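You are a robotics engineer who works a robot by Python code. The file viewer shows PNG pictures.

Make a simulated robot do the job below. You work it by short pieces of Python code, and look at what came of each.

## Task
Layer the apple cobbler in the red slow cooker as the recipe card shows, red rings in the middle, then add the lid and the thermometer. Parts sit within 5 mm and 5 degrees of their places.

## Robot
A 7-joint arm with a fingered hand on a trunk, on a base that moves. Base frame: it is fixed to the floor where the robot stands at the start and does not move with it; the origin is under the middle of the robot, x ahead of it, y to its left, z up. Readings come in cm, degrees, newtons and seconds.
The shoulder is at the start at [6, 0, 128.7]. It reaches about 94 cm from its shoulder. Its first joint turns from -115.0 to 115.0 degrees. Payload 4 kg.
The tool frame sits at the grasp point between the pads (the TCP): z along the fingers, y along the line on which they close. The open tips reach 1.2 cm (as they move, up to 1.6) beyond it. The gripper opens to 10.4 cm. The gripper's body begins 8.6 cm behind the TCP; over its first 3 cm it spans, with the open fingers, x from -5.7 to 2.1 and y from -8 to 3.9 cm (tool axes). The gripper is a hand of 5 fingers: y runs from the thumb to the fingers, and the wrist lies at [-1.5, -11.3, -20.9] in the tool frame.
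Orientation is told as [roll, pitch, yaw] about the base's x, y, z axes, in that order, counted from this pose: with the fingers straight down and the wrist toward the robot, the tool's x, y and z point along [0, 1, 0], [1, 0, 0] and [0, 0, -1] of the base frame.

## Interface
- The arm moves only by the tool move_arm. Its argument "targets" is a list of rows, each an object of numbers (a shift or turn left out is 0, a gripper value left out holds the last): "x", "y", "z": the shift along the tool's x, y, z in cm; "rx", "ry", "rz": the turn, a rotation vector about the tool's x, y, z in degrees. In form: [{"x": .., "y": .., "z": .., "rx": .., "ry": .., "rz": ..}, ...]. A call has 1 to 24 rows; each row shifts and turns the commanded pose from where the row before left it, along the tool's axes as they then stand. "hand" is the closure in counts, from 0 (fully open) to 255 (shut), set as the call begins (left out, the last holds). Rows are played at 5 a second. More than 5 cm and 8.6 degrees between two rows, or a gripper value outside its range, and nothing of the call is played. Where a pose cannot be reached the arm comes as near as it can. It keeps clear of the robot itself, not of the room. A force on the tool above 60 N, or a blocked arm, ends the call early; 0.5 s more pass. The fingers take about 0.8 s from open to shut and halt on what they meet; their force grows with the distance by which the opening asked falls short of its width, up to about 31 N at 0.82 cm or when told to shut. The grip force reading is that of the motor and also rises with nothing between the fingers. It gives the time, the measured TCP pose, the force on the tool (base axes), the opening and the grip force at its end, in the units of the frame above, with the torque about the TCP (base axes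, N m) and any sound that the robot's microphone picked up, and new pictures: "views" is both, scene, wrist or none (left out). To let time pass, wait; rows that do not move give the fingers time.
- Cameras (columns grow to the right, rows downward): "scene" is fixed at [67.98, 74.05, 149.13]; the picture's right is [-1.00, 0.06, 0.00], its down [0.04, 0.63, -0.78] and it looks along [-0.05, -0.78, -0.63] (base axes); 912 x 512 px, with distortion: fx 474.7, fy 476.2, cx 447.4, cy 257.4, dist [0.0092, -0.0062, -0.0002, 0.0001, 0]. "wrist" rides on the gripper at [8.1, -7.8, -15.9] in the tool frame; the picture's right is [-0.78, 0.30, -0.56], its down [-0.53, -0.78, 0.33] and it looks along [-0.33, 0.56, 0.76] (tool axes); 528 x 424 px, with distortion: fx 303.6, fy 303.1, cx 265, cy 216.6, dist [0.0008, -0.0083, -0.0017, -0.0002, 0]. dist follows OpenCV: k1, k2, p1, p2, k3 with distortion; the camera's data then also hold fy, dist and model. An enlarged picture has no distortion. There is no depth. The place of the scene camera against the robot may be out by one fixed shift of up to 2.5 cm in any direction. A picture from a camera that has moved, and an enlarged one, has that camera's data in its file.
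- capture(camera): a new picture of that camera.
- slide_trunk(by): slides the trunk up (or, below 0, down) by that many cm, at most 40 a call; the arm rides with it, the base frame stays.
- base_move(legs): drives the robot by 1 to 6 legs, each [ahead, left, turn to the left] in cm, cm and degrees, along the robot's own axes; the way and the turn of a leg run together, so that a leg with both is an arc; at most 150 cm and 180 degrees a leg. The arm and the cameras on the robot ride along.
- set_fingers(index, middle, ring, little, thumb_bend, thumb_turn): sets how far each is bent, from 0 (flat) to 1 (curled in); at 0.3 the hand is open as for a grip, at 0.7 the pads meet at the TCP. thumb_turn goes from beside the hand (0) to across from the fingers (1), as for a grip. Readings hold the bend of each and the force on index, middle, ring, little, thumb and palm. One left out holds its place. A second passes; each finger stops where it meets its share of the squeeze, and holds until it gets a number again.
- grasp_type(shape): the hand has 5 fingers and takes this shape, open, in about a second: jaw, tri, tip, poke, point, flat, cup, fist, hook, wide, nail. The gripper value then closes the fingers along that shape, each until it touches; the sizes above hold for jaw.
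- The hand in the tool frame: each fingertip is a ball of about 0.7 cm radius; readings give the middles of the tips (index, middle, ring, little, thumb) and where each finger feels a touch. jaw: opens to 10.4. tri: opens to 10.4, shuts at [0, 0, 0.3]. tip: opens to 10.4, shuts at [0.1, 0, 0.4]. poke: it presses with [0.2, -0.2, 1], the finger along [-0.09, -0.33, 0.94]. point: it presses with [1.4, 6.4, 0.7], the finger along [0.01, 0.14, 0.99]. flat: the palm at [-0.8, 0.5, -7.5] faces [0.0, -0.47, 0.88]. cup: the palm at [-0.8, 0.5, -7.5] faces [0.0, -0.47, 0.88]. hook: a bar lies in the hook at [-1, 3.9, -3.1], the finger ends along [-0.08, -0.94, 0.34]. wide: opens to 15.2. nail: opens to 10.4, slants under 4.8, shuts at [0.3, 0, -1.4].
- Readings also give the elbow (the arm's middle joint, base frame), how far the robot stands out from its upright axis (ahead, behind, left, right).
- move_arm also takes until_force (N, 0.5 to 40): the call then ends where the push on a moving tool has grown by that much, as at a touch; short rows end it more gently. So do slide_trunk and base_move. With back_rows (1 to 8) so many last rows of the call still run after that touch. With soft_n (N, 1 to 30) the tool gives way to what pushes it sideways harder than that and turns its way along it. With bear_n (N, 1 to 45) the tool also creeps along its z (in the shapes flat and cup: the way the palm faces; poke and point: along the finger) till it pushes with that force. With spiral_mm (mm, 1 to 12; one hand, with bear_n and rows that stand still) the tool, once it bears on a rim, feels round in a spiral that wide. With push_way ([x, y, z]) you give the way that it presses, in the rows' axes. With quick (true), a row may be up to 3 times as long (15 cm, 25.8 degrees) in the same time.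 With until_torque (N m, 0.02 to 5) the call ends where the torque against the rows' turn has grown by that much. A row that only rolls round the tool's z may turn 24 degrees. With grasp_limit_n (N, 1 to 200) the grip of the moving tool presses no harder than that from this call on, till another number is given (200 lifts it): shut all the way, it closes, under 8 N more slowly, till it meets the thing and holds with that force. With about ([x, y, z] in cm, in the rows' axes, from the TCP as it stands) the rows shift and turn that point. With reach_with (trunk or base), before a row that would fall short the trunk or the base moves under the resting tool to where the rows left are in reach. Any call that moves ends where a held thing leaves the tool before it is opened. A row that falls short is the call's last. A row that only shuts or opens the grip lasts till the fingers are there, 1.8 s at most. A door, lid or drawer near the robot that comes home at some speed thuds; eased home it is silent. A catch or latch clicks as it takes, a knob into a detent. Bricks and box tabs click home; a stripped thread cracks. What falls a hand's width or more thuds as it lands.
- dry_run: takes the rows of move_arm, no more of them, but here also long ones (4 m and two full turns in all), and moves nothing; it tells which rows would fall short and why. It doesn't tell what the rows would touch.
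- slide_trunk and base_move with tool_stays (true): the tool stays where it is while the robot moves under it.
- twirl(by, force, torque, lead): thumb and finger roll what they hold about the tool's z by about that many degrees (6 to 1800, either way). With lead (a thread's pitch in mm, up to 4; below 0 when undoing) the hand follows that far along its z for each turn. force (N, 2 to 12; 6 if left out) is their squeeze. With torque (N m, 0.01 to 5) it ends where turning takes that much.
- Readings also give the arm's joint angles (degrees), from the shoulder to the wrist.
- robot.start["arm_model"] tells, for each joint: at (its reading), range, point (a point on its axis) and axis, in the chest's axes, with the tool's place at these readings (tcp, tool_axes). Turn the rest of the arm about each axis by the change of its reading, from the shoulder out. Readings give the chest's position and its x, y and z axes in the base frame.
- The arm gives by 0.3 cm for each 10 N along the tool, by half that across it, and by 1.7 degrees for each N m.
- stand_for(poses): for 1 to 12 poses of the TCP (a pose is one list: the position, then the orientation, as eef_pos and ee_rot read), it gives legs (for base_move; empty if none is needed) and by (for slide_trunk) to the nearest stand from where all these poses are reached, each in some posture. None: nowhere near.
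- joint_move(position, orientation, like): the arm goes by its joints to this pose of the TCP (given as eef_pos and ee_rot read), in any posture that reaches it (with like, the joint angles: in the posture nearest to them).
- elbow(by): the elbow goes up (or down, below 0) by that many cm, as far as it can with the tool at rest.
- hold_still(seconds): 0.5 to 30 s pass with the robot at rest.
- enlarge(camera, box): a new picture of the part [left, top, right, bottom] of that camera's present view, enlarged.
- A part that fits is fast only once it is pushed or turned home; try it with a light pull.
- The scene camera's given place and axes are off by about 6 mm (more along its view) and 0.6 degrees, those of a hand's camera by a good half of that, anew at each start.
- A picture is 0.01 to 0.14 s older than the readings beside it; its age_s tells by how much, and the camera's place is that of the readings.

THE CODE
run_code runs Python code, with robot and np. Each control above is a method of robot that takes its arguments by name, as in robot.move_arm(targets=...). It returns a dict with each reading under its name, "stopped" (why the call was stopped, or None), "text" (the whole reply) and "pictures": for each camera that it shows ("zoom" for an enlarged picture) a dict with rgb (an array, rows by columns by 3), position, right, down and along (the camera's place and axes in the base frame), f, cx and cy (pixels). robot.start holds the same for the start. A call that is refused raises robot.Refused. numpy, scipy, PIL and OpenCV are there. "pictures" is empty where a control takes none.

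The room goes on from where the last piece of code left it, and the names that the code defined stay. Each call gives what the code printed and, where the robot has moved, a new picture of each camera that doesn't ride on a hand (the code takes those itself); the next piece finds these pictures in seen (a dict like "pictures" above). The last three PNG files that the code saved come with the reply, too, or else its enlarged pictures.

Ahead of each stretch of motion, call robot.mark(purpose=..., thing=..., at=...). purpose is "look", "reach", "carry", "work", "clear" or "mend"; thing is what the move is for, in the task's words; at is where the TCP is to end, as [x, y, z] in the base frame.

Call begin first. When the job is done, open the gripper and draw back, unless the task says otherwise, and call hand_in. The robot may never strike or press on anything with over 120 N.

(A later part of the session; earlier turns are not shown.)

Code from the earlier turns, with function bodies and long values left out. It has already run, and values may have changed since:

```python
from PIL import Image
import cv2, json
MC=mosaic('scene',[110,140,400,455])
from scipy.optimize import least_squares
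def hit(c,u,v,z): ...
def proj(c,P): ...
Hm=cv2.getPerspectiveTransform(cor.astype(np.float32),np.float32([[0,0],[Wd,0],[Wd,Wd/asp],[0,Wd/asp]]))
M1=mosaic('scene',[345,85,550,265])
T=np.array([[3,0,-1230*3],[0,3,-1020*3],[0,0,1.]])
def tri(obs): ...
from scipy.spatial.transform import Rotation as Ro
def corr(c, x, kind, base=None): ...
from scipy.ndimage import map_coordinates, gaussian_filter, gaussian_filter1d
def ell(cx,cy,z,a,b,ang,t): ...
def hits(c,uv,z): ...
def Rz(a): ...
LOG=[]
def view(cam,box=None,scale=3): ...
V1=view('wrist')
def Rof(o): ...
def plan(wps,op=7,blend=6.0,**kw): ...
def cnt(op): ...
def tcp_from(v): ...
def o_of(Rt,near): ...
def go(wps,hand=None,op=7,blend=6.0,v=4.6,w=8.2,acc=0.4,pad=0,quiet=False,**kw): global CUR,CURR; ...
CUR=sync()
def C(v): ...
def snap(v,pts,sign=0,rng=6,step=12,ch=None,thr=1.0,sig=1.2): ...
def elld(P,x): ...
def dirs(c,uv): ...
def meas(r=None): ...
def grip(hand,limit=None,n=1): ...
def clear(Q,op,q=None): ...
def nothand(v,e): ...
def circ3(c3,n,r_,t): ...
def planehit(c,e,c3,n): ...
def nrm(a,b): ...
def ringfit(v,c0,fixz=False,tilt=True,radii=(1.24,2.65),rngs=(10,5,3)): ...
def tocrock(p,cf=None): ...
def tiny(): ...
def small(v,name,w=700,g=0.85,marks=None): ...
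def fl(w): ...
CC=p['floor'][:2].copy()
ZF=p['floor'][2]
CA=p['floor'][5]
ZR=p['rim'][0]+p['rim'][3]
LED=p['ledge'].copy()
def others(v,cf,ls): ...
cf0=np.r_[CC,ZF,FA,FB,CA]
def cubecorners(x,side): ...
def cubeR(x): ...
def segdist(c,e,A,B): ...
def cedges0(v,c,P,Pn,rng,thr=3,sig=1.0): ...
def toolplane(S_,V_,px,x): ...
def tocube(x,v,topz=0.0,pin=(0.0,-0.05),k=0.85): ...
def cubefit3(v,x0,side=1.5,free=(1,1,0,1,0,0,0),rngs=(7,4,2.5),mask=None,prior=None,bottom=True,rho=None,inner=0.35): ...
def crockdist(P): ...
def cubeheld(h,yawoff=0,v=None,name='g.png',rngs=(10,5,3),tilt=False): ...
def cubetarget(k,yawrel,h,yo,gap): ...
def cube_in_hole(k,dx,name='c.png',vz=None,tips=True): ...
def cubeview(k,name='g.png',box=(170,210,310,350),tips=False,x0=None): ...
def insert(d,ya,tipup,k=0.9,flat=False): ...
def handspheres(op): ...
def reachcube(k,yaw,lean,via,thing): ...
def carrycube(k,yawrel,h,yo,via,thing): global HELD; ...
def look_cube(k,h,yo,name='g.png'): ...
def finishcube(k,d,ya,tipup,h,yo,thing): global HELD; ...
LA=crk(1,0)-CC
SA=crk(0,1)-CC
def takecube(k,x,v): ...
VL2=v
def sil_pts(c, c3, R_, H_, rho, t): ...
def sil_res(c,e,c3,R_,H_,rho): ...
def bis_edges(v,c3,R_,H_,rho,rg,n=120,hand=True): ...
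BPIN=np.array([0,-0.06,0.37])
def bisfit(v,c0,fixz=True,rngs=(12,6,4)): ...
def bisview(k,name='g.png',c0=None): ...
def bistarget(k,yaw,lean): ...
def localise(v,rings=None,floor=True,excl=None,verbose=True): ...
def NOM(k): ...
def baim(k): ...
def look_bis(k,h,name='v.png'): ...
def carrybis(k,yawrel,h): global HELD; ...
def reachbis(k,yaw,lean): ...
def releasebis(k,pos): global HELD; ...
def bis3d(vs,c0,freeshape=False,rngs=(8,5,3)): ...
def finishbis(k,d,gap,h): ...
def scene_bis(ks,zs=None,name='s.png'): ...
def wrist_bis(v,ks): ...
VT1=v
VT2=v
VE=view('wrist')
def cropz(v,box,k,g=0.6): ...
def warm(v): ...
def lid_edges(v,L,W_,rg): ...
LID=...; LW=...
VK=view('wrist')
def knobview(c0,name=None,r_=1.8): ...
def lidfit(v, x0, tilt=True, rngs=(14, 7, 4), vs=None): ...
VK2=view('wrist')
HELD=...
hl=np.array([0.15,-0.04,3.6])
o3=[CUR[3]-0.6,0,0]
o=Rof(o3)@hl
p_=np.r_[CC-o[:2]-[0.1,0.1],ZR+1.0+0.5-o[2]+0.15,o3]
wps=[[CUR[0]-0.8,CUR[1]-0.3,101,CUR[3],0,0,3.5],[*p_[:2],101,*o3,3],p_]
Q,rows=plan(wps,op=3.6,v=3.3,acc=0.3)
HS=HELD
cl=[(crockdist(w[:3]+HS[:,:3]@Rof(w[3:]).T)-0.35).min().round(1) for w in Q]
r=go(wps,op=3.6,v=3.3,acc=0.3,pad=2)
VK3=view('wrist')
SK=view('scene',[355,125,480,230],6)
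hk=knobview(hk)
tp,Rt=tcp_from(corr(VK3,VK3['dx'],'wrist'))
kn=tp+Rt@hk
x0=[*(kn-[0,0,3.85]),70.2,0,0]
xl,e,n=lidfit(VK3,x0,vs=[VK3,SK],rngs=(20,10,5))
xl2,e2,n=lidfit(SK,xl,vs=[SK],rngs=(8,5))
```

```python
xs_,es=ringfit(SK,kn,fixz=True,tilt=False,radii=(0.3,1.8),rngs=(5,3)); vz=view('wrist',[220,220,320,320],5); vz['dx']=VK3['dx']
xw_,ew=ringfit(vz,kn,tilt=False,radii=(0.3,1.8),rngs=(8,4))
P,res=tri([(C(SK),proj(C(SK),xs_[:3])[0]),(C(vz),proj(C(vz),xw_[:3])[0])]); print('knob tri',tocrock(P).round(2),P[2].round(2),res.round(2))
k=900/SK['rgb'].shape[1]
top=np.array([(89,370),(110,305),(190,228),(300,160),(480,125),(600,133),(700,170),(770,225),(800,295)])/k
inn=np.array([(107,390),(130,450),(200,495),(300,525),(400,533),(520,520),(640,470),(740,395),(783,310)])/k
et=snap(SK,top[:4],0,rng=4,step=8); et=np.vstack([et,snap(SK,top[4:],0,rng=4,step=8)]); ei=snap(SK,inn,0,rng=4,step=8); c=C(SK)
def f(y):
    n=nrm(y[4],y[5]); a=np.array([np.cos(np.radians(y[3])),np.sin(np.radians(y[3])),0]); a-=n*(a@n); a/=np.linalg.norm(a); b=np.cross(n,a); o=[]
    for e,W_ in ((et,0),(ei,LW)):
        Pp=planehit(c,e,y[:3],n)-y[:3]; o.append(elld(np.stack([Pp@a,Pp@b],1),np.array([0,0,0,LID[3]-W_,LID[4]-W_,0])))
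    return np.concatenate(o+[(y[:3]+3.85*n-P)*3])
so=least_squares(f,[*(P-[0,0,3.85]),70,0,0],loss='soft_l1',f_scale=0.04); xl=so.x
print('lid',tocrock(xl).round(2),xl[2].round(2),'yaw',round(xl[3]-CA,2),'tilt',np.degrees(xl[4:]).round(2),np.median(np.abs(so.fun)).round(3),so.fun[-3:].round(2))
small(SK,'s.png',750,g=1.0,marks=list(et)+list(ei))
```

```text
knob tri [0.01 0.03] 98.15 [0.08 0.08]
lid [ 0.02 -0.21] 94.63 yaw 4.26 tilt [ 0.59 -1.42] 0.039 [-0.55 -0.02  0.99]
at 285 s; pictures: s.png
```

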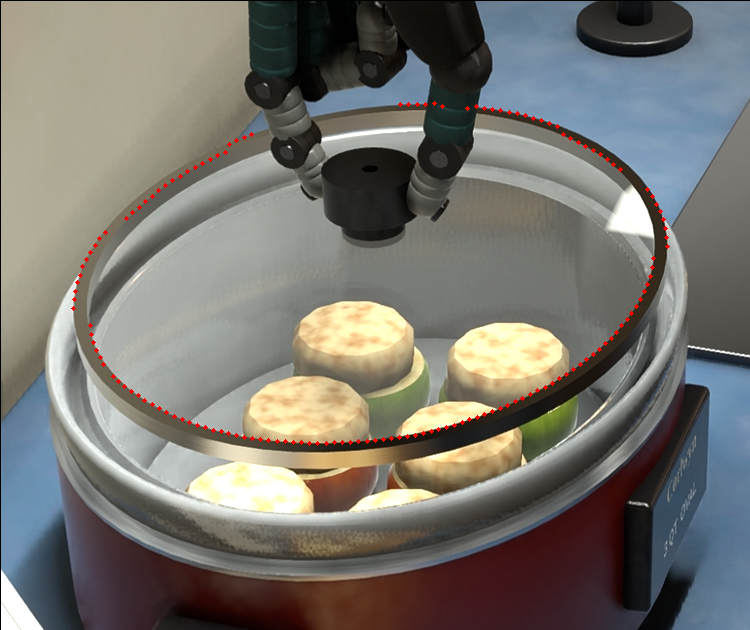

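```python
def unwrap(v,x,rr=np.arange(-1.6,0.8,0.02),n=720):
    c=C(v); t=np.linspace(0,2*np.pi,n,endpoint=False); nn=nrm(x[4],x[5]); a=np.array([np.cos(np.radians(x[3])),np.sin(np.radians(x[3])),0]); a-=nn*(a@nn); a/=np.linalg.norm(a); b=np.cross(nn,a)
    out=np.zeros((len(rr),n,3),np.uint8)
    for i,r_ in enumerate(rr):
        q=proj(c,x[:3]+np.outer(np.cos(t)*(LID[3]+r_),a)+np.outer(np.sin(t)*(LID[4]+r_),b)).astype(np.float32)
        out[len(rr)-1-i]=cv2.remap(v['rgb'],q[None,:,0].copy(),q[None,:,1].copy(),cv2.INTER_LINEAR)[0]
    out=(255*(out/255.)**0.8).astype(np.uint8); j=int(np.argmin(np.abs(rr[::-1]))); out[j,::6]=(255,0,0); out[j+int(LW/0.02),::6]=(255,0,0)
    return cv2.resize(out,None,fx=1.8,fy=1.3,interpolation=cv2.INTER_LINEAR)
xt=np.array([65.85,-57.42,80.63,70.3,0,0]); xk_=np.array([65.80,-57.42,80.45,70.3,0,0]); xh=np.r_[P-[0,0,3.85],70.2,0,0]
Image.fromarray(np.vstack([unwrap(V1,xt),unwrap(VL2,xt),unwrap(VE,xt),unwrap(VK,xk_),unwrap(VK3,xh),unwrap(SK,xh)])).save('d.png')
```

```text
at 285 s; pictures: d.png
```

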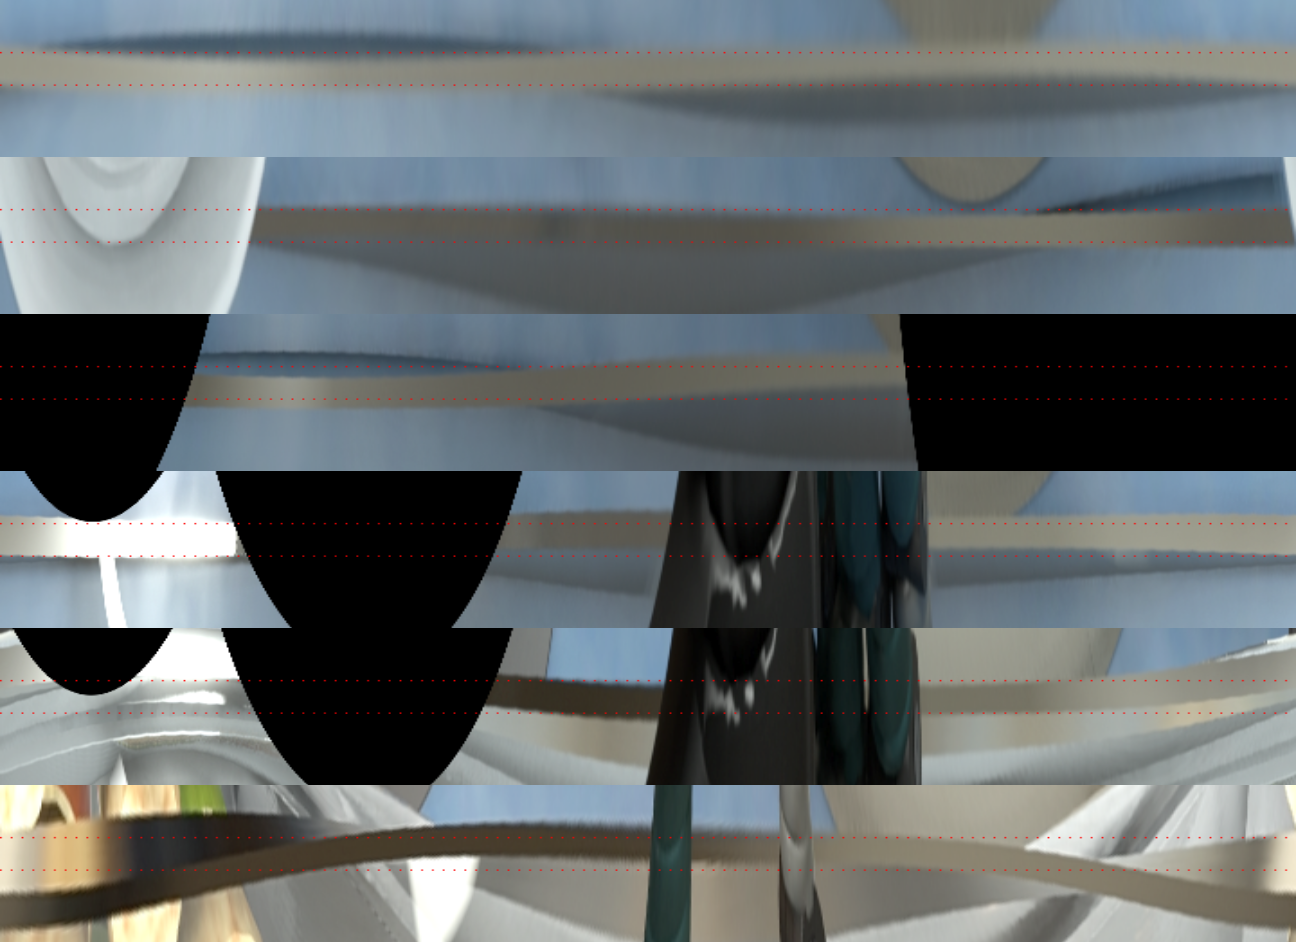

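```python
def lidframe(x):
    n=nrm(x[4],x[5]); a=np.array([np.cos(np.radians(x[3])),np.sin(np.radians(x[3])),0]); a-=n*(a@n); a/=np.linalg.norm(a); return a,np.cross(n,a),n
def bandpts(v,x,spans,rng=0.3,guess=None):
    c=C(v); a,b,n=lidframe(x); rr=np.arange(-1.6,0.9,0.01); out=[]
    img=np.sqrt(v['rgb'].astype(np.float32)/255)*255
    for t in np.radians(np.concatenate([np.arange(s0,s1,3.) for s0,s1 in spans])):
        g=0
        for dt in (-0.008,0,0.008):
            q=proj(c,x[:3]+np.outer(np.cos(t+dt)*(LID[3]+rr),a)+np.outer(np.sin(t+dt)*(LID[4]+rr),b))
            g=g+np.stack([gaussian_filter1d(map_coordinates(img[...,ch],[q[:,1],q[:,0]],order=1,mode='nearest'),3,order=1) for ch in range(3)])
        g=np.sqrt(np.sqrt((g**2).sum(0))); k=int(round(LW/0.01)); sc=g[k:]*g[:-k]; ro=rr[k:]
        g0=0 if guess is None else np.interp(np.degrees(t),*guess); sc=np.where(np.abs(ro-g0)<rng,sc,0); i=sc.argmax(); rm=ro[i]-LW/2
        out.append(proj(c,x[:3]+np.cos(t)*(LID[3]+rm)*a+np.sin(t)*(LID[4]+rm)*b)[0])
    return np.array(out)
def bandres(v,e,x,ab):
    a,b,n=lidframe(x); Pp=planehit(C(v),e,x[:3],n)-x[:3]; return elld(np.stack([Pp@a,Pp@b],1),np.array([0,0,0,ab[0]-LW/2,ab[1]-LW/2,0]))
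LW=0.52
TB=[(V1,bandpts(V1,xt,[(0,360)],0.22)),(VL2,bandpts(VL2,xt,[(80,350)],0.2)),(VE,bandpts(VE,xt,[(62,245)],0.28)),(VK,bandpts(VK,xk_,[(0,12),(148,183),(263,360)],0.28))]
def f(y):
    o=[]
    for i,(v,e) in enumerate(TB): o.append(bandres(v,e,np.r_[y[:3]+y[6+3*i:9+3*i],y[3],0,0],y[4:6]))
    return np.concatenate(o+[y[6:]*0.3])
so=least_squares(f,np.r_[xt[:4],LID[3:5],np.zeros(12)],loss='soft_l1',f_scale=0.03); print('table',so.x[:6].round(2),so.x[6:].round(2),np.median(np.abs(so.fun)).round(3))
AB=so.x[4:6].copy(); print('knob over band',84.48-so.x[2], 84.24-so.x[2]-so.x[17])
eS=bandpts(SK,xh,[(0,175),(195,215),(238,360)],0.16,guess=([0,30,60,100,140,200,260,300,330,360],[-0.9,-0.72,-0.3,0.1,0.2,0.1,0.05,-0.2,-0.6,-0.9]))
eW=bandpts(VK3,xh,[(142,180),(260,356)],0.16,guess=([140,180,260,300,330,356],[0.1,-0.1,-0.1,0,0.25,0.55]))
f=lambda y: np.r_[bandres(SK,eS,y,AB),bandres(VK3,eW,y,AB)]
so=least_squares(f,xh,loss='soft_l1',f_scale=0.03); xl=so.x
print('lid',tocrock(xl).round(2),xl[2].round(2),'yaw',round(xl[3]-CA,2),'tilt l,s',np.degrees([xl[4:]@LA,xl[4:]@SA]).round(2),np.median(np.abs(so.fun)).round(3))
kk=xl[:3]+3.8*nrm(*xl[4:]); print('knob from lid',tocrock(kk).round(2),kk[2].round(2))
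LID[3:5]=AB
Image.fromarray(np.vstack([unwrap(VK3,xl),unwrap(SK,xl)])).save('d.png')
```

```text
table [ 65.82 -57.37  80.71  69.83  13.73  10.86] [-0.    0.03  0.09 -0.02 -0.02 -0.07  0.1  -0.04  0.03 -0.06  0.03 -0.05] 0.007
knob over band 3.7700555572687904 3.577776566474866
lid [ 0.34 -0.31] 94.83 yaw 4.1 tilt l,s [-1.11  0.96] 0.005
knob from lid [ 0.27 -0.25] 98.63
at 285 s; pictures: d.png
```

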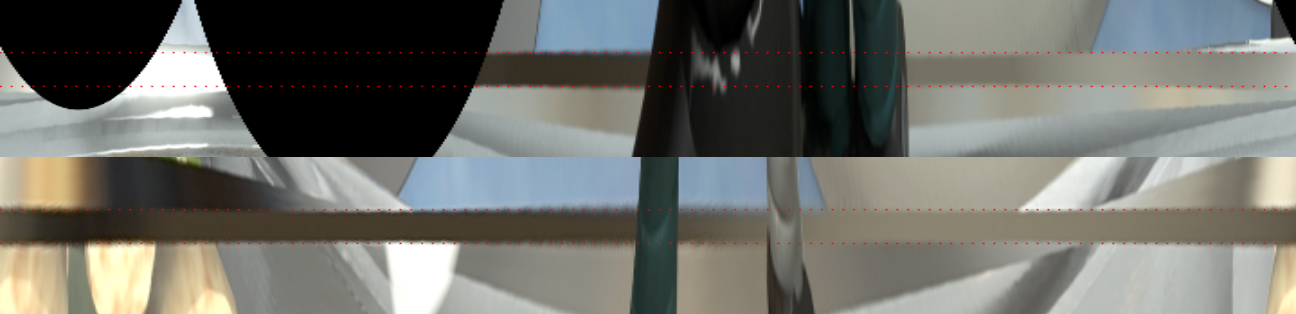

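```python
def split(v,e,c3): 
    d=np.linalg.norm(hits(C(v),e,c3[2])[:,:2]-c3[:2],axis=1); return e[d<0.8],e[d>0.8]
xkk,ekk=ringfit(VK,np.r_[65.83,-57.47,84.25],tilt=False,radii=(0.3,1.8),rngs=(4,3))
KS=split(SK,es,xs_); KW=split(vz,ew,xw_); KT=split(VK,ekk,xkk)
eS=bandpts(SK,xl,[(0,175),(195,215),(238,360)],0.1); eW=bandpts(VK3,xl,[(142,180),(260,356)],0.1)
def knobres(v,K,x,hk_,rk):
    a,b,n=lidframe(x); c3=x[:3]+hk_*n
    return np.concatenate([np.linalg.norm(planehit(C(v),e,c3,n)-c3,axis=1)-r_ for e,r_ in zip(K,(0.3,rk))])*0.5
def f(y):
    x=y[:6]; xw=x.copy(); xw[:3]+=y[10:13]; xt_=np.r_[y[13:17],y[17:19]]
    return np.concatenate([bandres(SK,eS,x,y[6:8]),bandres(VK3,eW,xw,y[6:8]),knobres(SK,KS,x,y[8],y[9]),knobres(vz,KW,xw,y[8],y[9]),bandres(VK,TB[3][1],xt_,y[6:8]),knobres(VK,KT,xt_,y[8],y[9]),y[10:13]*0.5,y[17:19]*15])
so=least_squares(f,np.r_[xl,AB,3.6,1.8,0,0,0,65.8,-57.4,80.66,69.8,0,0],loss='soft_l1',f_scale=0.03); y=so.x; xl=y[:6]
print('lid',tocrock(xl).round(2),xl[2].round(2),'yaw',round(xl[3]-CA,2),'tilt l,s',np.degrees([xl[4:]@LA,xl[4:]@SA]).round(2),'AB,h,r',y[6:10].round(2),'wrist off',y[10:13].round(2),'table',y[13:17].round(2),np.median(np.abs(so.fun)).round(3))
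print('knob',tocrock(xl[:3]+y[8]*nrm(*xl[4:])).round(2),(xl[2]+y[8]).round(2)); tiny()
```

```text
lid [ 0.3 -0.3] 94.81 yaw 3.85 tilt l,s [-1.14  0.87] AB,h,r [13.75 10.86  3.76  1.78] wrist off [ 0.01  0.01 -0.02] table [ 65.79 -57.37  80.63  69.81] 0.004
knob [ 0.22 -0.24] 98.57
at 285 s; pictures: t.png
```

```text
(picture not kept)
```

```python
a,b,n=lidframe(xl); kc=xl[:3]+y[8]*n
Z=view('scene',[402,140,432,170],6); ims=[]
for v_,k in ((Z,3.5),(vz,1.26)):
    im=cv2.resize((255*(v_['rgb']/255.)**0.45).astype(np.uint8),None,fx=k,fy=k,interpolation=cv2.INTER_CUBIC); c=C(v_)
    for c3,rk,col in ((kc,y[9],(255,0,0)),(P,1.8,(0,255,255))):
        for r_ in (0.3,rk):
            for q in proj(c,circ3(c3,n,r_,np.linspace(0,2*np.pi,24 if r_>1 else 8,endpoint=False))): cv2.circle(im,(int((q[0]+.5)*k),int((q[1]+.5)*k)),1,col,-1)
    ims.append(im[:630,:630])
Image.fromarray(np.hstack(ims)).save('d.png'); print([np.abs(knobres(v_,K,xl,y[8],y[9])).mean().round(3) for v_,K in ((SK,KS),(vz,KW))])
```

```text
[np.float64(0.072), np.float64(0.007)]
at 285 s; pictures: d.png
```

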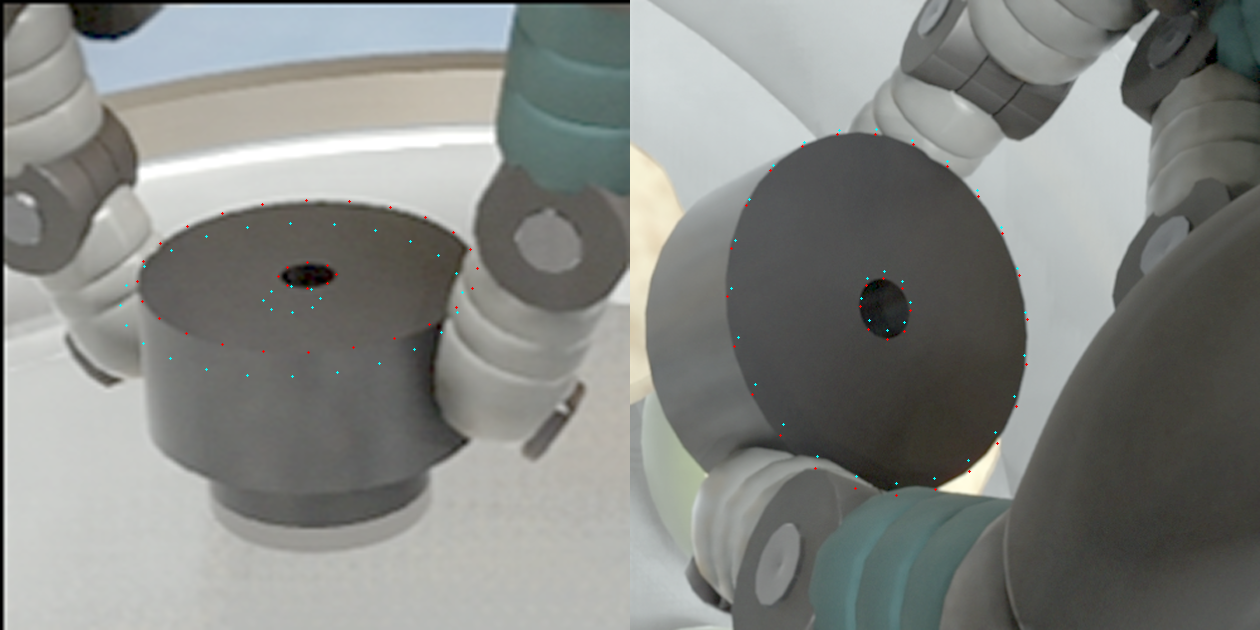

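```python
HL=y[8]; RK=y[9]; LID[3:5]=y[6:8]
ax=np.cross(n,[0,0,1.]); Rc_=Rz(-(xl[3]-CA))@Ro.from_rotvec(ax).as_matrix()
Rn=Rc_@Rof(CUR[3:]); pn=xl[:3]+Rc_@(CUR[:3]-xl[:3])+np.r_[(CC-xl[:2])*0.85,0]; w1=np.r_[pn,o_of(Rn,CUR[3])]
drop=xl[2]-0.5-(ZF+LED[0]); print(w1.round(2),CUR.round(2),drop)
HELD=np.zeros((0,4))
r=go([w1-[0,0,0.8,0,0,0],w1-[0,0,drop+0.15,0,0,0]],v=0.5,w=1.6,op=3.6,blend=0.2,until_force=4.5,pad=2); print(r.get('mean force'),r['touch'],r['moment']); m=meas()
VK4=view('wrist'); SK=view('scene',[355,125,480,230],6); ec=localise(VK4)
small(VK4,'v.png',800,g=1.0); small(SK,'s.png',900,g=1.0)
```

```text
[ 68.93 -22.82  98.25 -29.46  -1.05  -0.98] [ 68.84 -22.58  98.24 -25.6    0.     0.  ] 2.705023072468194
rows 12 {'crock': 7.4, 'card': 19.5, 'wall': 15.7, 'therm': 45.2}
t: 288.2; stopped: stopped in row 12: the force on the tool changed by as much as was asked; the commanded pose now lies on the row's line, as far along as the tool got; eef_pos: [69.17, -22.71, 95.59]; ee_rot: [-0.9, -0.6, -29.2]; wrist_force: [0.5, 0.1, -2.8]; opening: 2.57; finger_force: 18.3; finger forces: [15.7, 0.0, 0.0, 0.0, 15.7, 0.1]; fingertips: [[0.24, 1.91, 0.44], [-0.77, -0.19, -5.79], [-2.58, -0.5, -6.5], [-3.67, -0.68, -7.16], [0.48, -2.53, 0.27]]; joint angles: [7.7, 50.6, 2.9, 118.4, 10.3, -27.0, -8.4]; elbow: [51.61, -16.2, 150.82]
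[-1.68, 1.7, 0.62] [[0.38, 1.47, 0.33], None, None, None, [0.33, -2.05, 0.29]] [-0.01, 0.0, -0.04]
cam-cmd [ 0.17  0.08  0.18  0.19 -0.03  0.42] eef-cmd [0.24 0.11 0.19 0.25 0.15 0.38]
localise [-0.03  0.07  0.03  0.02  0.02 -0.06] inliers 303 of 325
at 288 s; pictures: scene, v.png, s.png
```

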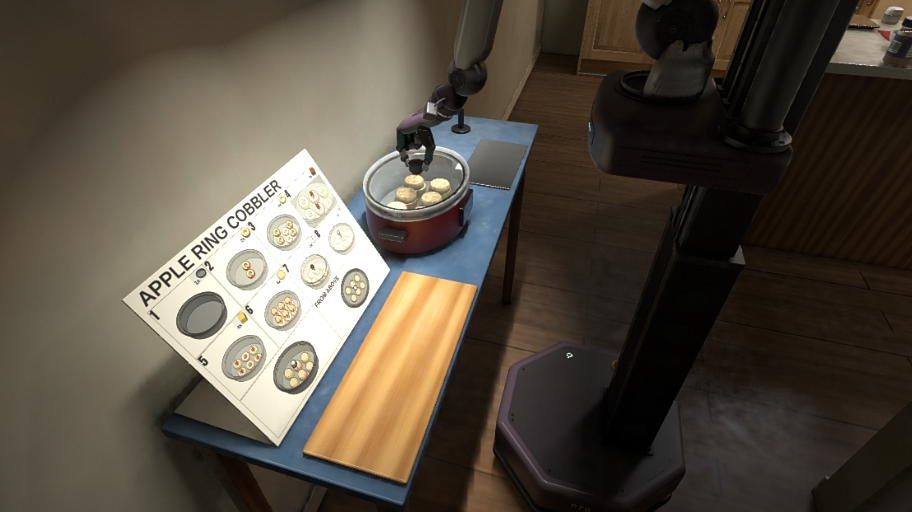

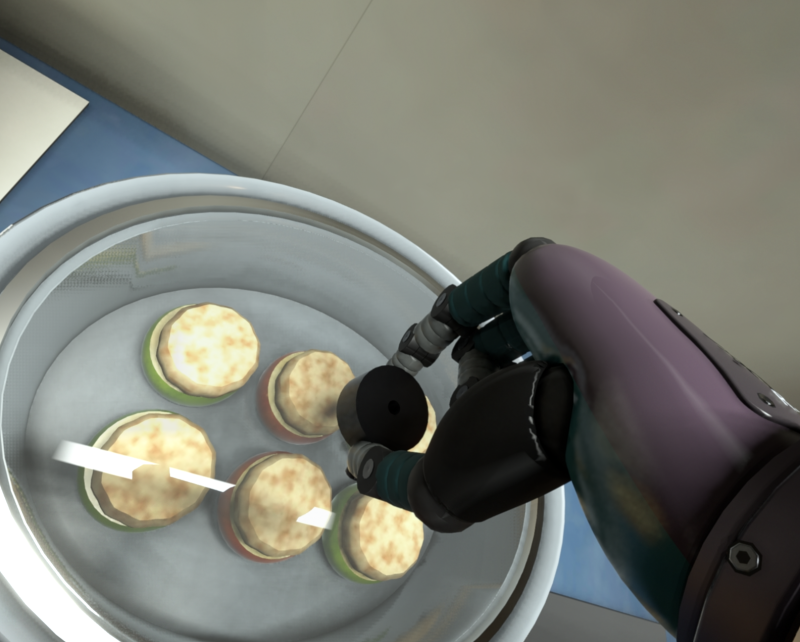

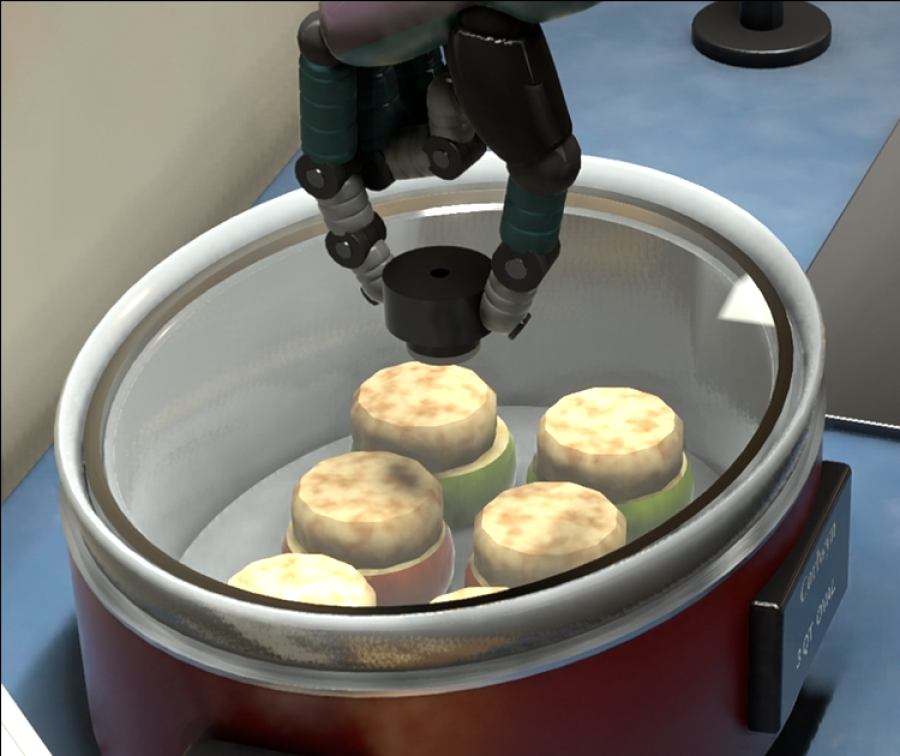

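```python
CUR[2]=m[2]+0.05; CURR=Rof(CUR[3:])
def lidseat(SK,VKx=None,wsp=[(142,180),(260,356)]):
    x=np.array([*CC,92.1,CA,0,0])
    for rg in (0.3,0.12):
        eS=bandpts(SK,x,[(55,165),(235,310)],rg); eW=bandpts(VKx,x,wsp,rg) if VKx is not None else None
        f=lambda y: np.r_[bandres(SK,eS,y,LID[3:5]),bandres(VKx,eW,y,LID[3:5]) if VKx is not None else []]
        so=least_squares(f,x,loss='cauchy',f_scale=0.03); x=so.x
    print('lid',tocrock(x).round(2),x[2].round(2),'yaw',round(x[3]-CA,2),'tilt l,s',np.degrees([x[4:]@LA,x[4:]@SA]).round(2),np.median(np.abs(so.fun)).round(3))
    Image.fromarray(np.vstack(([unwrap(VKx,x)] if VKx is not None else [])+[unwrap(SK,x)])).save('d.png'); return x
xl=lidseat(SK,VK4)
```

```text
lid [0.07 0.08] 92.27 yaw -1.15 tilt l,s [-0.01  0.09] 0.009
at 288 s; pictures: d.png
```

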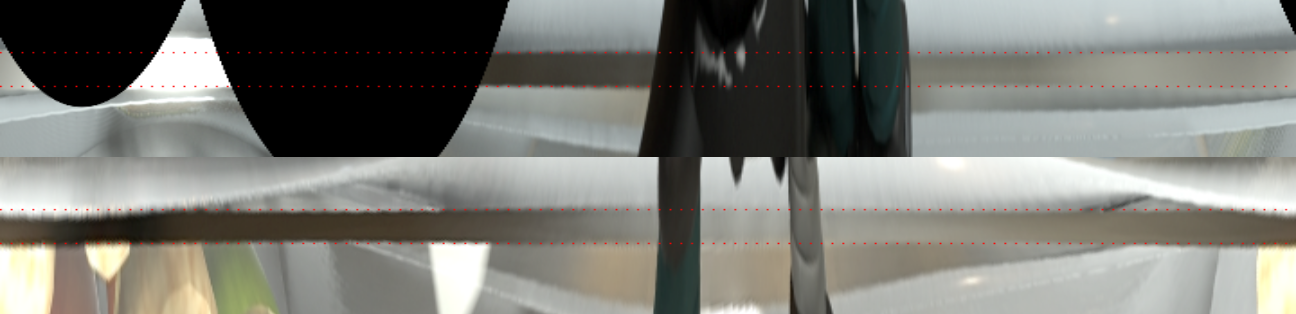

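```python
robot.mark(purpose='clear',thing='lid',at=fl(CUR))
r=grip(cnt(4.6)); m=meas()
ST=view('scene',[445,88,480,138],6); k=3
Image.fromarray(np.hstack([cv2.resize((255*(ST['rgb']/255.)**0.7).astype(np.uint8),None,fx=k,fy=k,interpolation=cv2.INTER_CUBIC),cropz(VE,(1270,280,1420,460),5,1.0)])).save('d.png')
SK=view('scene',[355,125,480,230],6); xl=lidseat(SK)
Image.fromarray(np.hstack([cv2.resize((255*(ST['rgb']/255.)**0.7).astype(np.uint8),None,fx=k,fy=k,interpolation=cv2.INTER_CUBIC),cropz(VE,(1270,280,1420,460),5,1.0)])).save('d.png')
```

```text
t: 289.7; stopped: None; eef_pos: [69.16, -22.85, 95.48]; ee_rot: [-0.9, -0.7, -29.2]; wrist_force: [-1.0, 0.3, -0.2]; opening: 4.41; finger_force: 0.2; finger forces: [0.0, 0.0, 0.1, 0.0, 0.0, 0.1]; fingertips: [[-0.08, 3.08, 0.53], [-0.94, -0.42, -4.63], [-2.49, -0.62, -5.86], [-3.68, -0.82, -6.31], [-0.05, -3.18, 0.28]]; joint angles: [7.7, 50.7, 2.9, 118.3, 10.3, -27.2, -8.4]; elbow: [51.46, -16.44, 150.58]
cam-cmd [ 0.28  0.09 -0.17  0.26 -0.08  0.28] eef-cmd [ 0.23 -0.03 -0.16  0.25  0.15  0.28]
lid [-5.55  2.16] 88.68 yaw -16.92 tilt l,s [ 3.31 -4.06] 0.005
at 290 s; pictures: scene, d.png
```

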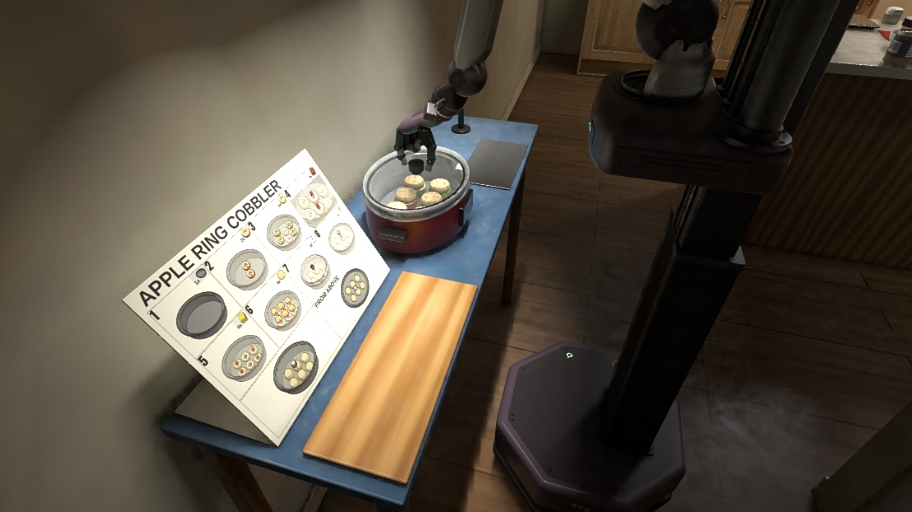

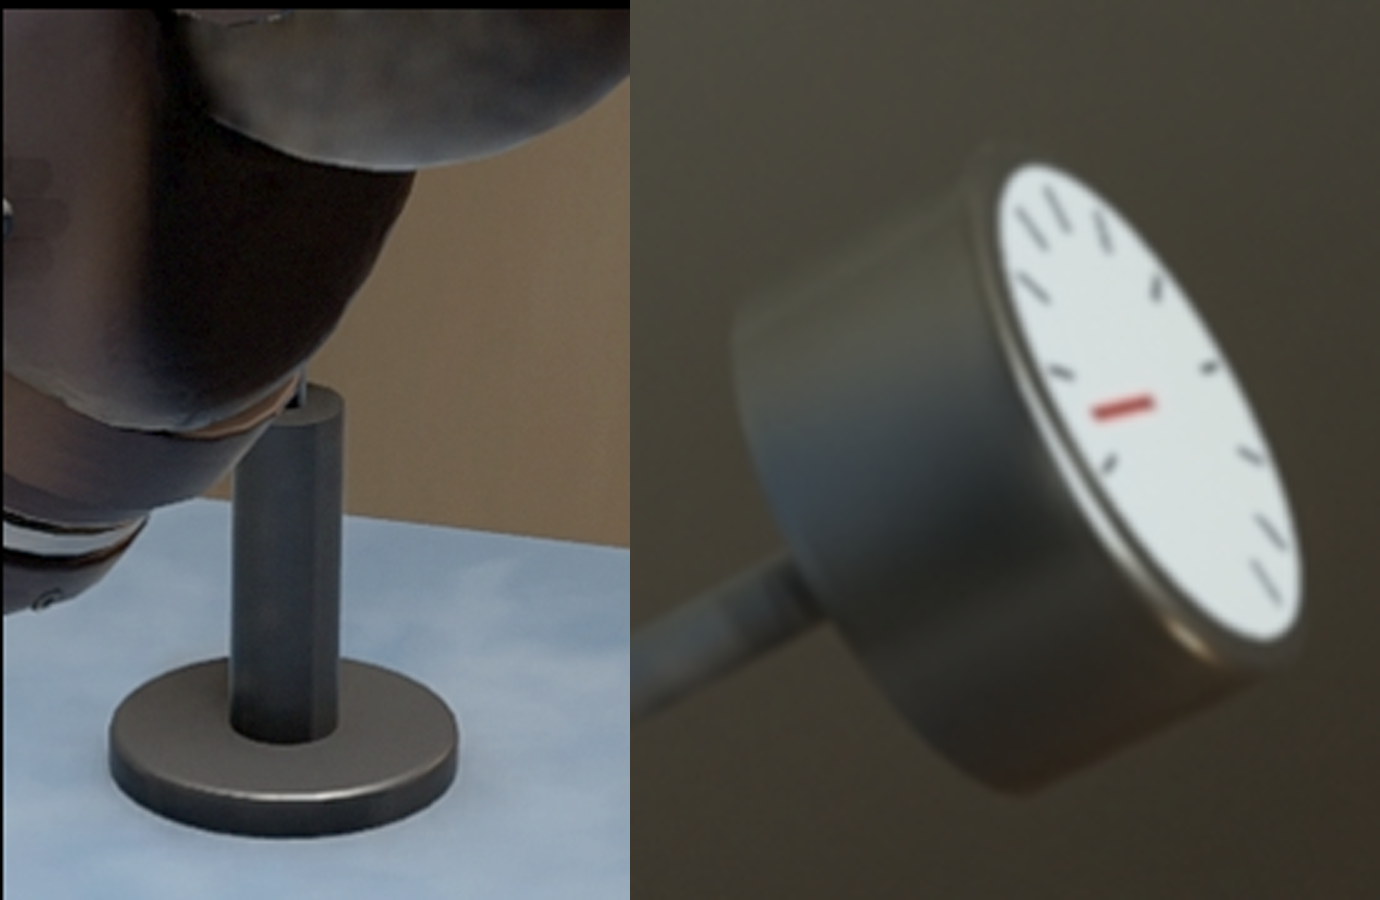

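```python
def dialfit(vs,c0,r0=1.3,rngs=(10,5,3),fixr=False,n0=(0,0)):
    x=np.r_[c0,n0,r0]; t=np.linspace(0,2*np.pi,72,endpoint=False)
    for rg in rngs:
        n=nrm(*x[3:5]); E=[(C(v),cedges0(v,C(v),circ3(x[:3],n,x[5],t),circ3(x[:3],n,x[5],t+1e-3),rg,thr=6)) for v in vs]
        def f(y):
            n=nrm(*y[3:5]); o=[]
            for c,e in E:
                d=dirs(c,e); Pp=planehit(c,e,y[:3],n)-y[:3]; rr=np.linalg.norm(Pp,axis=1); dn=(d*Pp).sum(1)/rr; dz=d@n
                o.append((rr-y[5])*np.abs(dz)/np.hypot(dn,dz))
            return np.concatenate(o+[(y[3:5]-n0)*0.3,[(y[5]-r0)*(100 if fixr else 0.1)]])
        so=least_squares(f,x,loss='soft_l1',f_scale=0.02); x=so.x
    return x,E
D0,res=tri([(C(M1),(700,74.3)),(C(VE),(1374.8,360.4))]); print('dial',D0.round(2),res.round(2))
TT,res=tri([(C(M1),(696.2,152.5)),(C(VE),(1217.5,440))]); print('tube top',TT.round(2),res.round(2))
xd,E=dialfit([M1,VE],D0,1.28,rngs=(5,3)); print(xd.round(3))
for v_,a,b in ((M1,(700,74.3),(705.25,80.5)),(VE,(1374.8,360.4),(1362.4,363))):
    q=hit(C(v_),*b,xd[2])-hit(C(v_),*a,xd[2]); print('needle',np.degrees(np.arctan2(q[1],q[0])).round(1),np.linalg.norm(q).round(2))
for v_ in (VT1,VT2): print(proj(C(v_),xd[:3]).round(0))
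fa3=cv2.warpPerspective(MC['rgb'],T@Hm,(1500,1140),flags=cv2.INTER_CUBIC).astype(float); red=(fa3[...,0]-fa3[...,1]-3).clip(0)[540:610,705:785]; red[red<8]=0
yy,xx=np.mgrid[540:610,705:785]; msk=np.hypot(xx-745,yy-571)<40; red*=msk; mx,my=(red*xx).sum()/red.sum(),(red*yy).sum()/red.sum()
cov=np.cov(np.stack([xx.ravel(),yy.ravel()]),aweights=red.ravel()); w_,V_=np.linalg.eigh(cov); print('card needle below the long axis by',np.degrees(np.arctan(-V_[1,1]/V_[0,1])).round(1),(mx,my))
print('dial side',least_squares(lambda h: proj(C(VE),xd[:3]-[0,0,h[0]])[0]-(1130+345/2,280+(635-400)/2),[1.3]).x, 'base',hit(C(M1),695,261,80.95).round(2)); tiny()
```

```text
dial [ 54.58 -72.79  91.23] [0.03 0.03]
tube top [ 54.73 -72.76  87.07] [0.08 0.08]
[ 54.612 -72.758  91.243  -0.012   0.01    1.301]
needle 103.2 0.89
needle 103.5 0.95
[[1541.  528.]]
[[1484.  425.]]
card needle below the long axis by 27.1 (np.float64(731.3094477407576), np.float64(581.2696637760536))
dial side [1.73289799] base [ 54.72 -72.56  80.95]
at 290 s; pictures: t.png
```

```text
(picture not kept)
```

```python
_clear=clear
def clear(Q,op,q=None):
    c=_clear(Q,op); c.pop('therm'); return c
CUR[2]=m[2]+0.15; CURR=Rof(CUR[3:])
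DT=xd[:3].copy()
g_=np.r_[DT-[0,0,0.66]-Rof([-38,0,0])@BPIN-[0.2,0.0,-0.15],-38,0,0]
robot.mark(purpose='reach',thing='thermometer',at=fl(g_))
r=go([[*CUR[:2],100.5,CUR[3],0,0,3.5],[*(g_[:2]+[0,0.3]),99,-38,0,0,5],g_],op=4.6,v=4.2); m=meas()
def dialview(h0,name='g.png'):
    v=view('wrist',[215,220,315,320],5); tp,Rt=tcp_from(v); x,E=dialfit([v],tp+Rt@np.array(h0),1.301,rngs=(25,10,4),fixr=True)
    hd=Rt.T@(x[:3]-tp); print('dial',x[:3].round(2),'tilt',np.degrees(x[3:5]).round(1),'in tool',hd.round(2))
    a=v['rgb'].astype(float); yy,xx=np.nonzero((a[...,0]-a[...,1]>35)&(a[...,0]-a[...,2]>35)); Pn=planehit(C(v),np.c_[xx,yy].astype(float),x[:3],nrm(*x[3:5]))-x[:3]; Pn=Pn[np.linalg.norm(Pn,axis=1)<1.2]; ang=None
    if len(Pn)>20:
        u=np.linalg.svd(Pn-Pn.mean(0),full_matrices=False)[2][0]; u*=np.sign(u@Pn.mean(0)); ang=np.degrees(np.arctan2(u[1],u[0])); print('needle',round(ang,1))
    if name: small(v,name,500,g=0.8,marks=E[0][1])
    return hd,x,ang
hd,x,ang=dialview([0,-0.06,-0.3])
ST=view('scene',[440,70,490,138],6); small(ST,'s.png',600,g=0.6)
```

```text
rows 18 {'crock': 5.9, 'card': 19.8, 'wall': 12.0}
t: 294.6; stopped: None; eef_pos: [54.81, -72.99, 90.82]; ee_rot: [-0.1, 0.4, -37.5]; wrist_force: [-0.6, -0.6, 0.4]; opening: 4.41; finger_force: 0.0; finger forces: [0.0, 0.0, 0.0, 0.0, 0.0, 0.0]; fingertips: [[-0.08, 3.08, 0.53], [-0.94, -0.42, -4.63], [-2.52, -0.7, -5.66], [-3.53, -0.72, -6.18], [-0.05, -3.18, 0.28]]; joint angles: [66.0, 93.5, 45.2, 30.8, -25.0, 34.3, -42.3]; elbow: [29.94, -38.74, 126.53]
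cam-cmd [ 0.49 -0.08 -0.26  0.33 -0.2   0.3 ] eef-cmd [ 0.35 -0.19 -0.28  0.5  -0.1   0.4 ]
dial [ 54.69 -72.85  91.47] tilt [-4.9  3. ] in tool [-0.14 -0.23 -0.63]
at 295 s; pictures: scene, g.png, s.png
```

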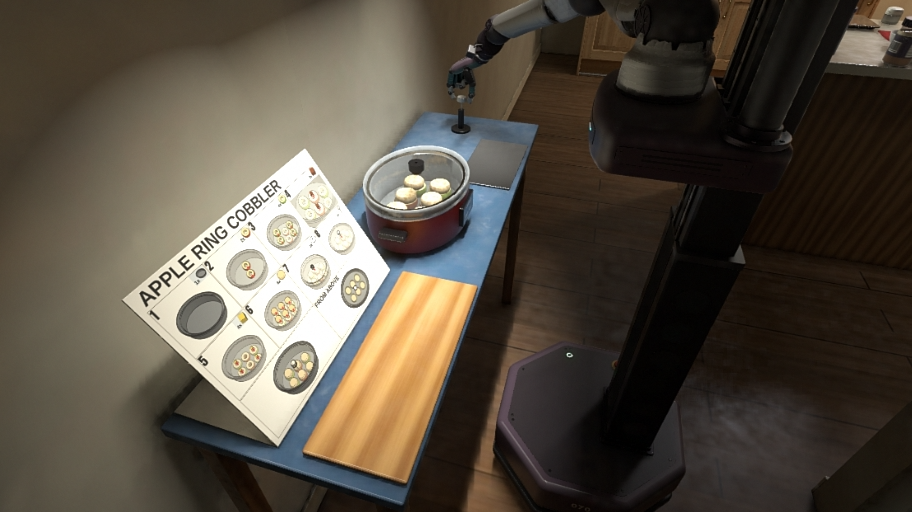

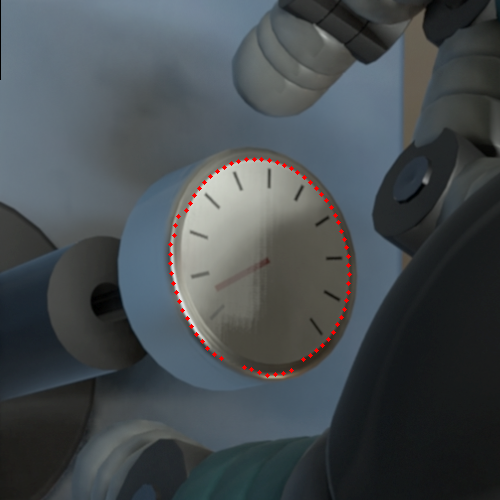

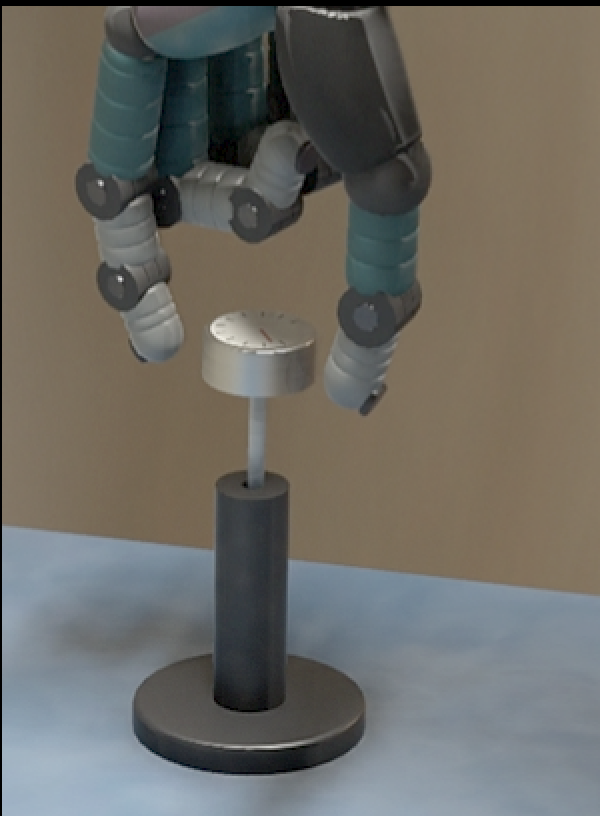

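```python
vw=view('wrist',[150,150,400,380],3); small(vw,'a.png',750)
cs=C(dict(robot.capture(camera='scene')['pictures']['scene'],kind='scene'))
p=proj(cs,[54.61,-72.76,89])[0]; print(p)
vs=view('scene',[p[0]-40,p[1]-45,p[0]+40,p[1]+40],6); small(vs,'b.png',600)
hd,x,ang=dialview((-0.25,-0.12,-0.42),'c.png')
print(LOG[-1]['text'])
```

```text
[461.49500415 103.75001629]
dial [ 54.65 -72.7   91.73] tilt [-1.   5.9] in tool [-0.05 -0.35 -0.89]
t: 294.6
eef_pos: [54.81, -72.99, 90.82]
ee_rot: [-0.1, 0.4, -37.5]
wrist_force: [-0.6, -0.6, 0.4]
moment: [-0.01, 0.0, -0.02]
opening: 4.41
finger_force: 0.0
shape: tip
bend: [0.51, 0.93, 0.95, 0.96, 0.52, 1.0]
finger forces: [0.0, 0.0, 0.0, 0.0, 0.0, 0.0]
fingertips: [[-0.08, 3.08, 0.53], [-0.94, -0.42, -4.63], [-2.52, -0.7, -5.66], [-3.53, -0.72, -6.18], [-0.05, -3.18, 0.28]]
joint angles: [66.0, 93.5, 45.2, 30.8, -25.0, 34.3, -42.3]
elbow: [29.94, -38.74, 126.53]
joints allow a turn about the tool's z of: [90.0, -10.0]
trunk travel left (down, up): [-86.6, 12.4]
robot x, y, heading: [22.24, -1.87, -19.9]
stands out: [60.2, 27.6, 27.6, 62.3]
chest position: [22.15, -2.06, 128.51]
chest axes: [[0.9407, -0.3392, -0.0012], [0.3392, 0.9407, 0.0015], [0.0007, -0.0018, 1.0]]
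at 295 s; pictures: a.png, b.png, c.png
```

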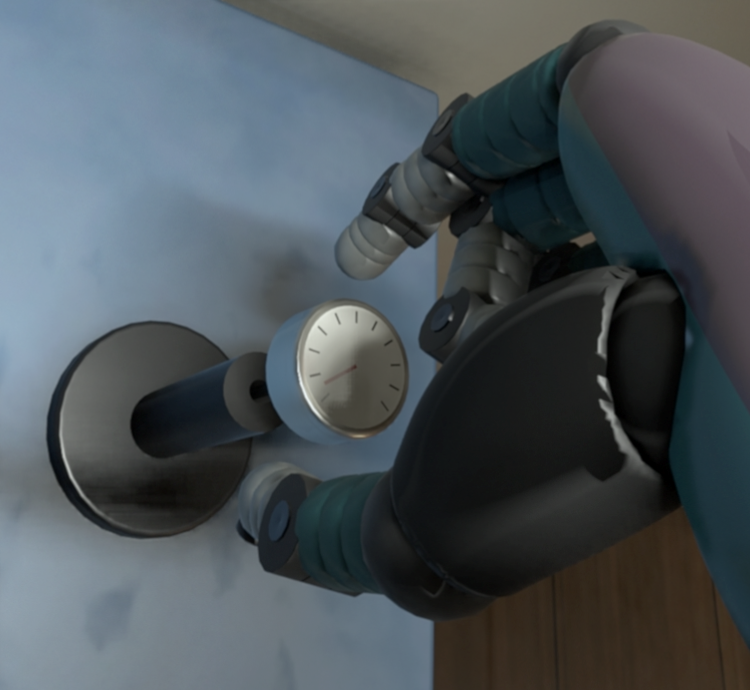

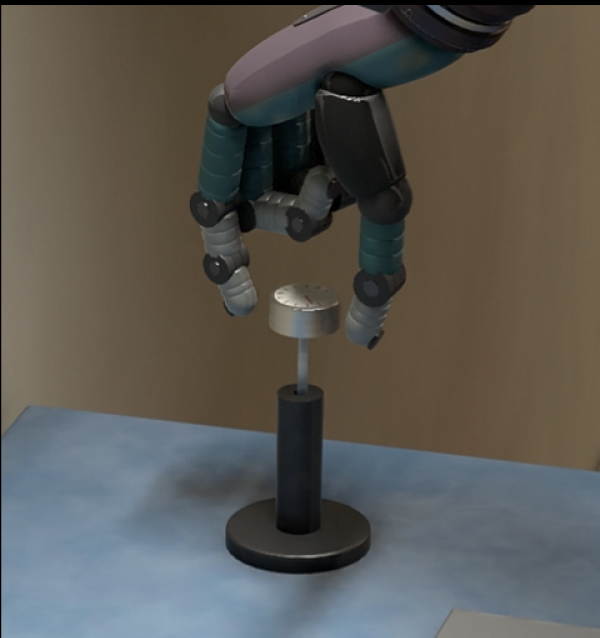

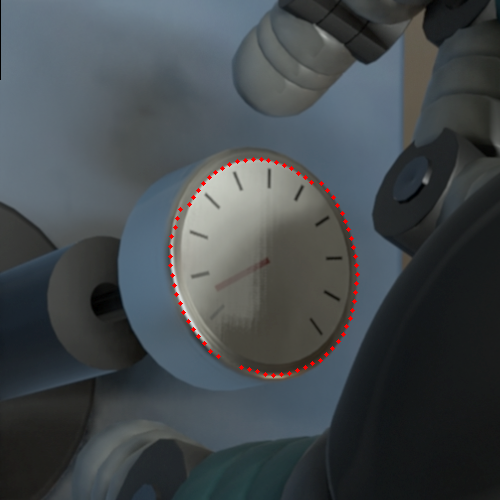

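```python
v=view('wrist',[215,220,315,320],5); tp,Rt=tcp_from(v); cw=C(v); cS=C(vs)
print(tp, vs['rgb'].shape)
k=vs['rgb'].shape[1]/600
P,res=tri([(cw,(268,261)),(cS,(304.5*k,295.5*k))]); print(P,res, Rt.T@(P-tp))
for z in (91.0,91.24,91.5):
    P=hit(cw,268,261,z) if 'hit' in globals() else None
    print(z,np.round(P,2),(Rt.T@(np.array(P)-tp)).round(2))
# overlay model
def overlay(v,c,segs,name,w=700,g=0.8):
    im=(255*(v['rgb']/255.)**g).astype(np.uint8); kk=w/im.shape[1]; im=cv2.resize(im,None,fx=kk,fy=kk,interpolation=cv2.INTER_CUBIC)
    for S in segs:
        for p_ in (proj(c,S)+0.5)*kk-0.5: cv2.circle(im,(int(round(p_[0])),int(round(p_[1]))),1,(255,0,0),-1)
    Image.fromarray(im).save(name)
t=np.linspace(0,2*np.pi,36,endpoint=False); up=np.array([0,0,1.])
D0=np.array(hit(cw,268,261,91.24))
tips=[tp+Rt@np.array(q) for q in ([-0.08,3.08,0.53],[-0.05,-3.18,0.28])]
def ball(c,P,r=0.7):
    d=P-np.array(c['position']); d/=np.linalg.norm(d); return circ3(P,d,r,t)
overlay(v,cw,[circ3(D0-up*0.05,up,1.45,t),circ3(D0-up*1.3,up,1.45,t),ball(cw,tips[0]),ball(cw,tips[1])],'a.png')
vs2=view('scene',[p[0]-20,p[1]-20,p[0]+20,p[1]+16],6); cS2=C(vs2)
overlay(vs2,cS2,[circ3(D0-up*0.05,up,1.45,t),circ3(D0-up*1.3,up,1.45,t),ball(cS2,tips[0]),ball(cS2,tips[1])],'b.png')
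```

```text
[ 54.95247748 -72.87772919  90.8383069 ] (510, 480, 3)
[ 54.65642117 -73.22297424  91.03788064] [0.08719187 0.08719187] [-0.45490076 -0.02441532 -0.19784428]
91.0 [ 54.74 -73.28  91.  ] [-0.44  0.08 -0.16]
91.24 [ 54.73 -73.1   91.24] [-0.31 -0.04 -0.4 ]
91.5 [ 54.71 -72.91  91.5 ] [-0.17 -0.18 -0.66]
at 295 s; pictures: a.png, b.png
```

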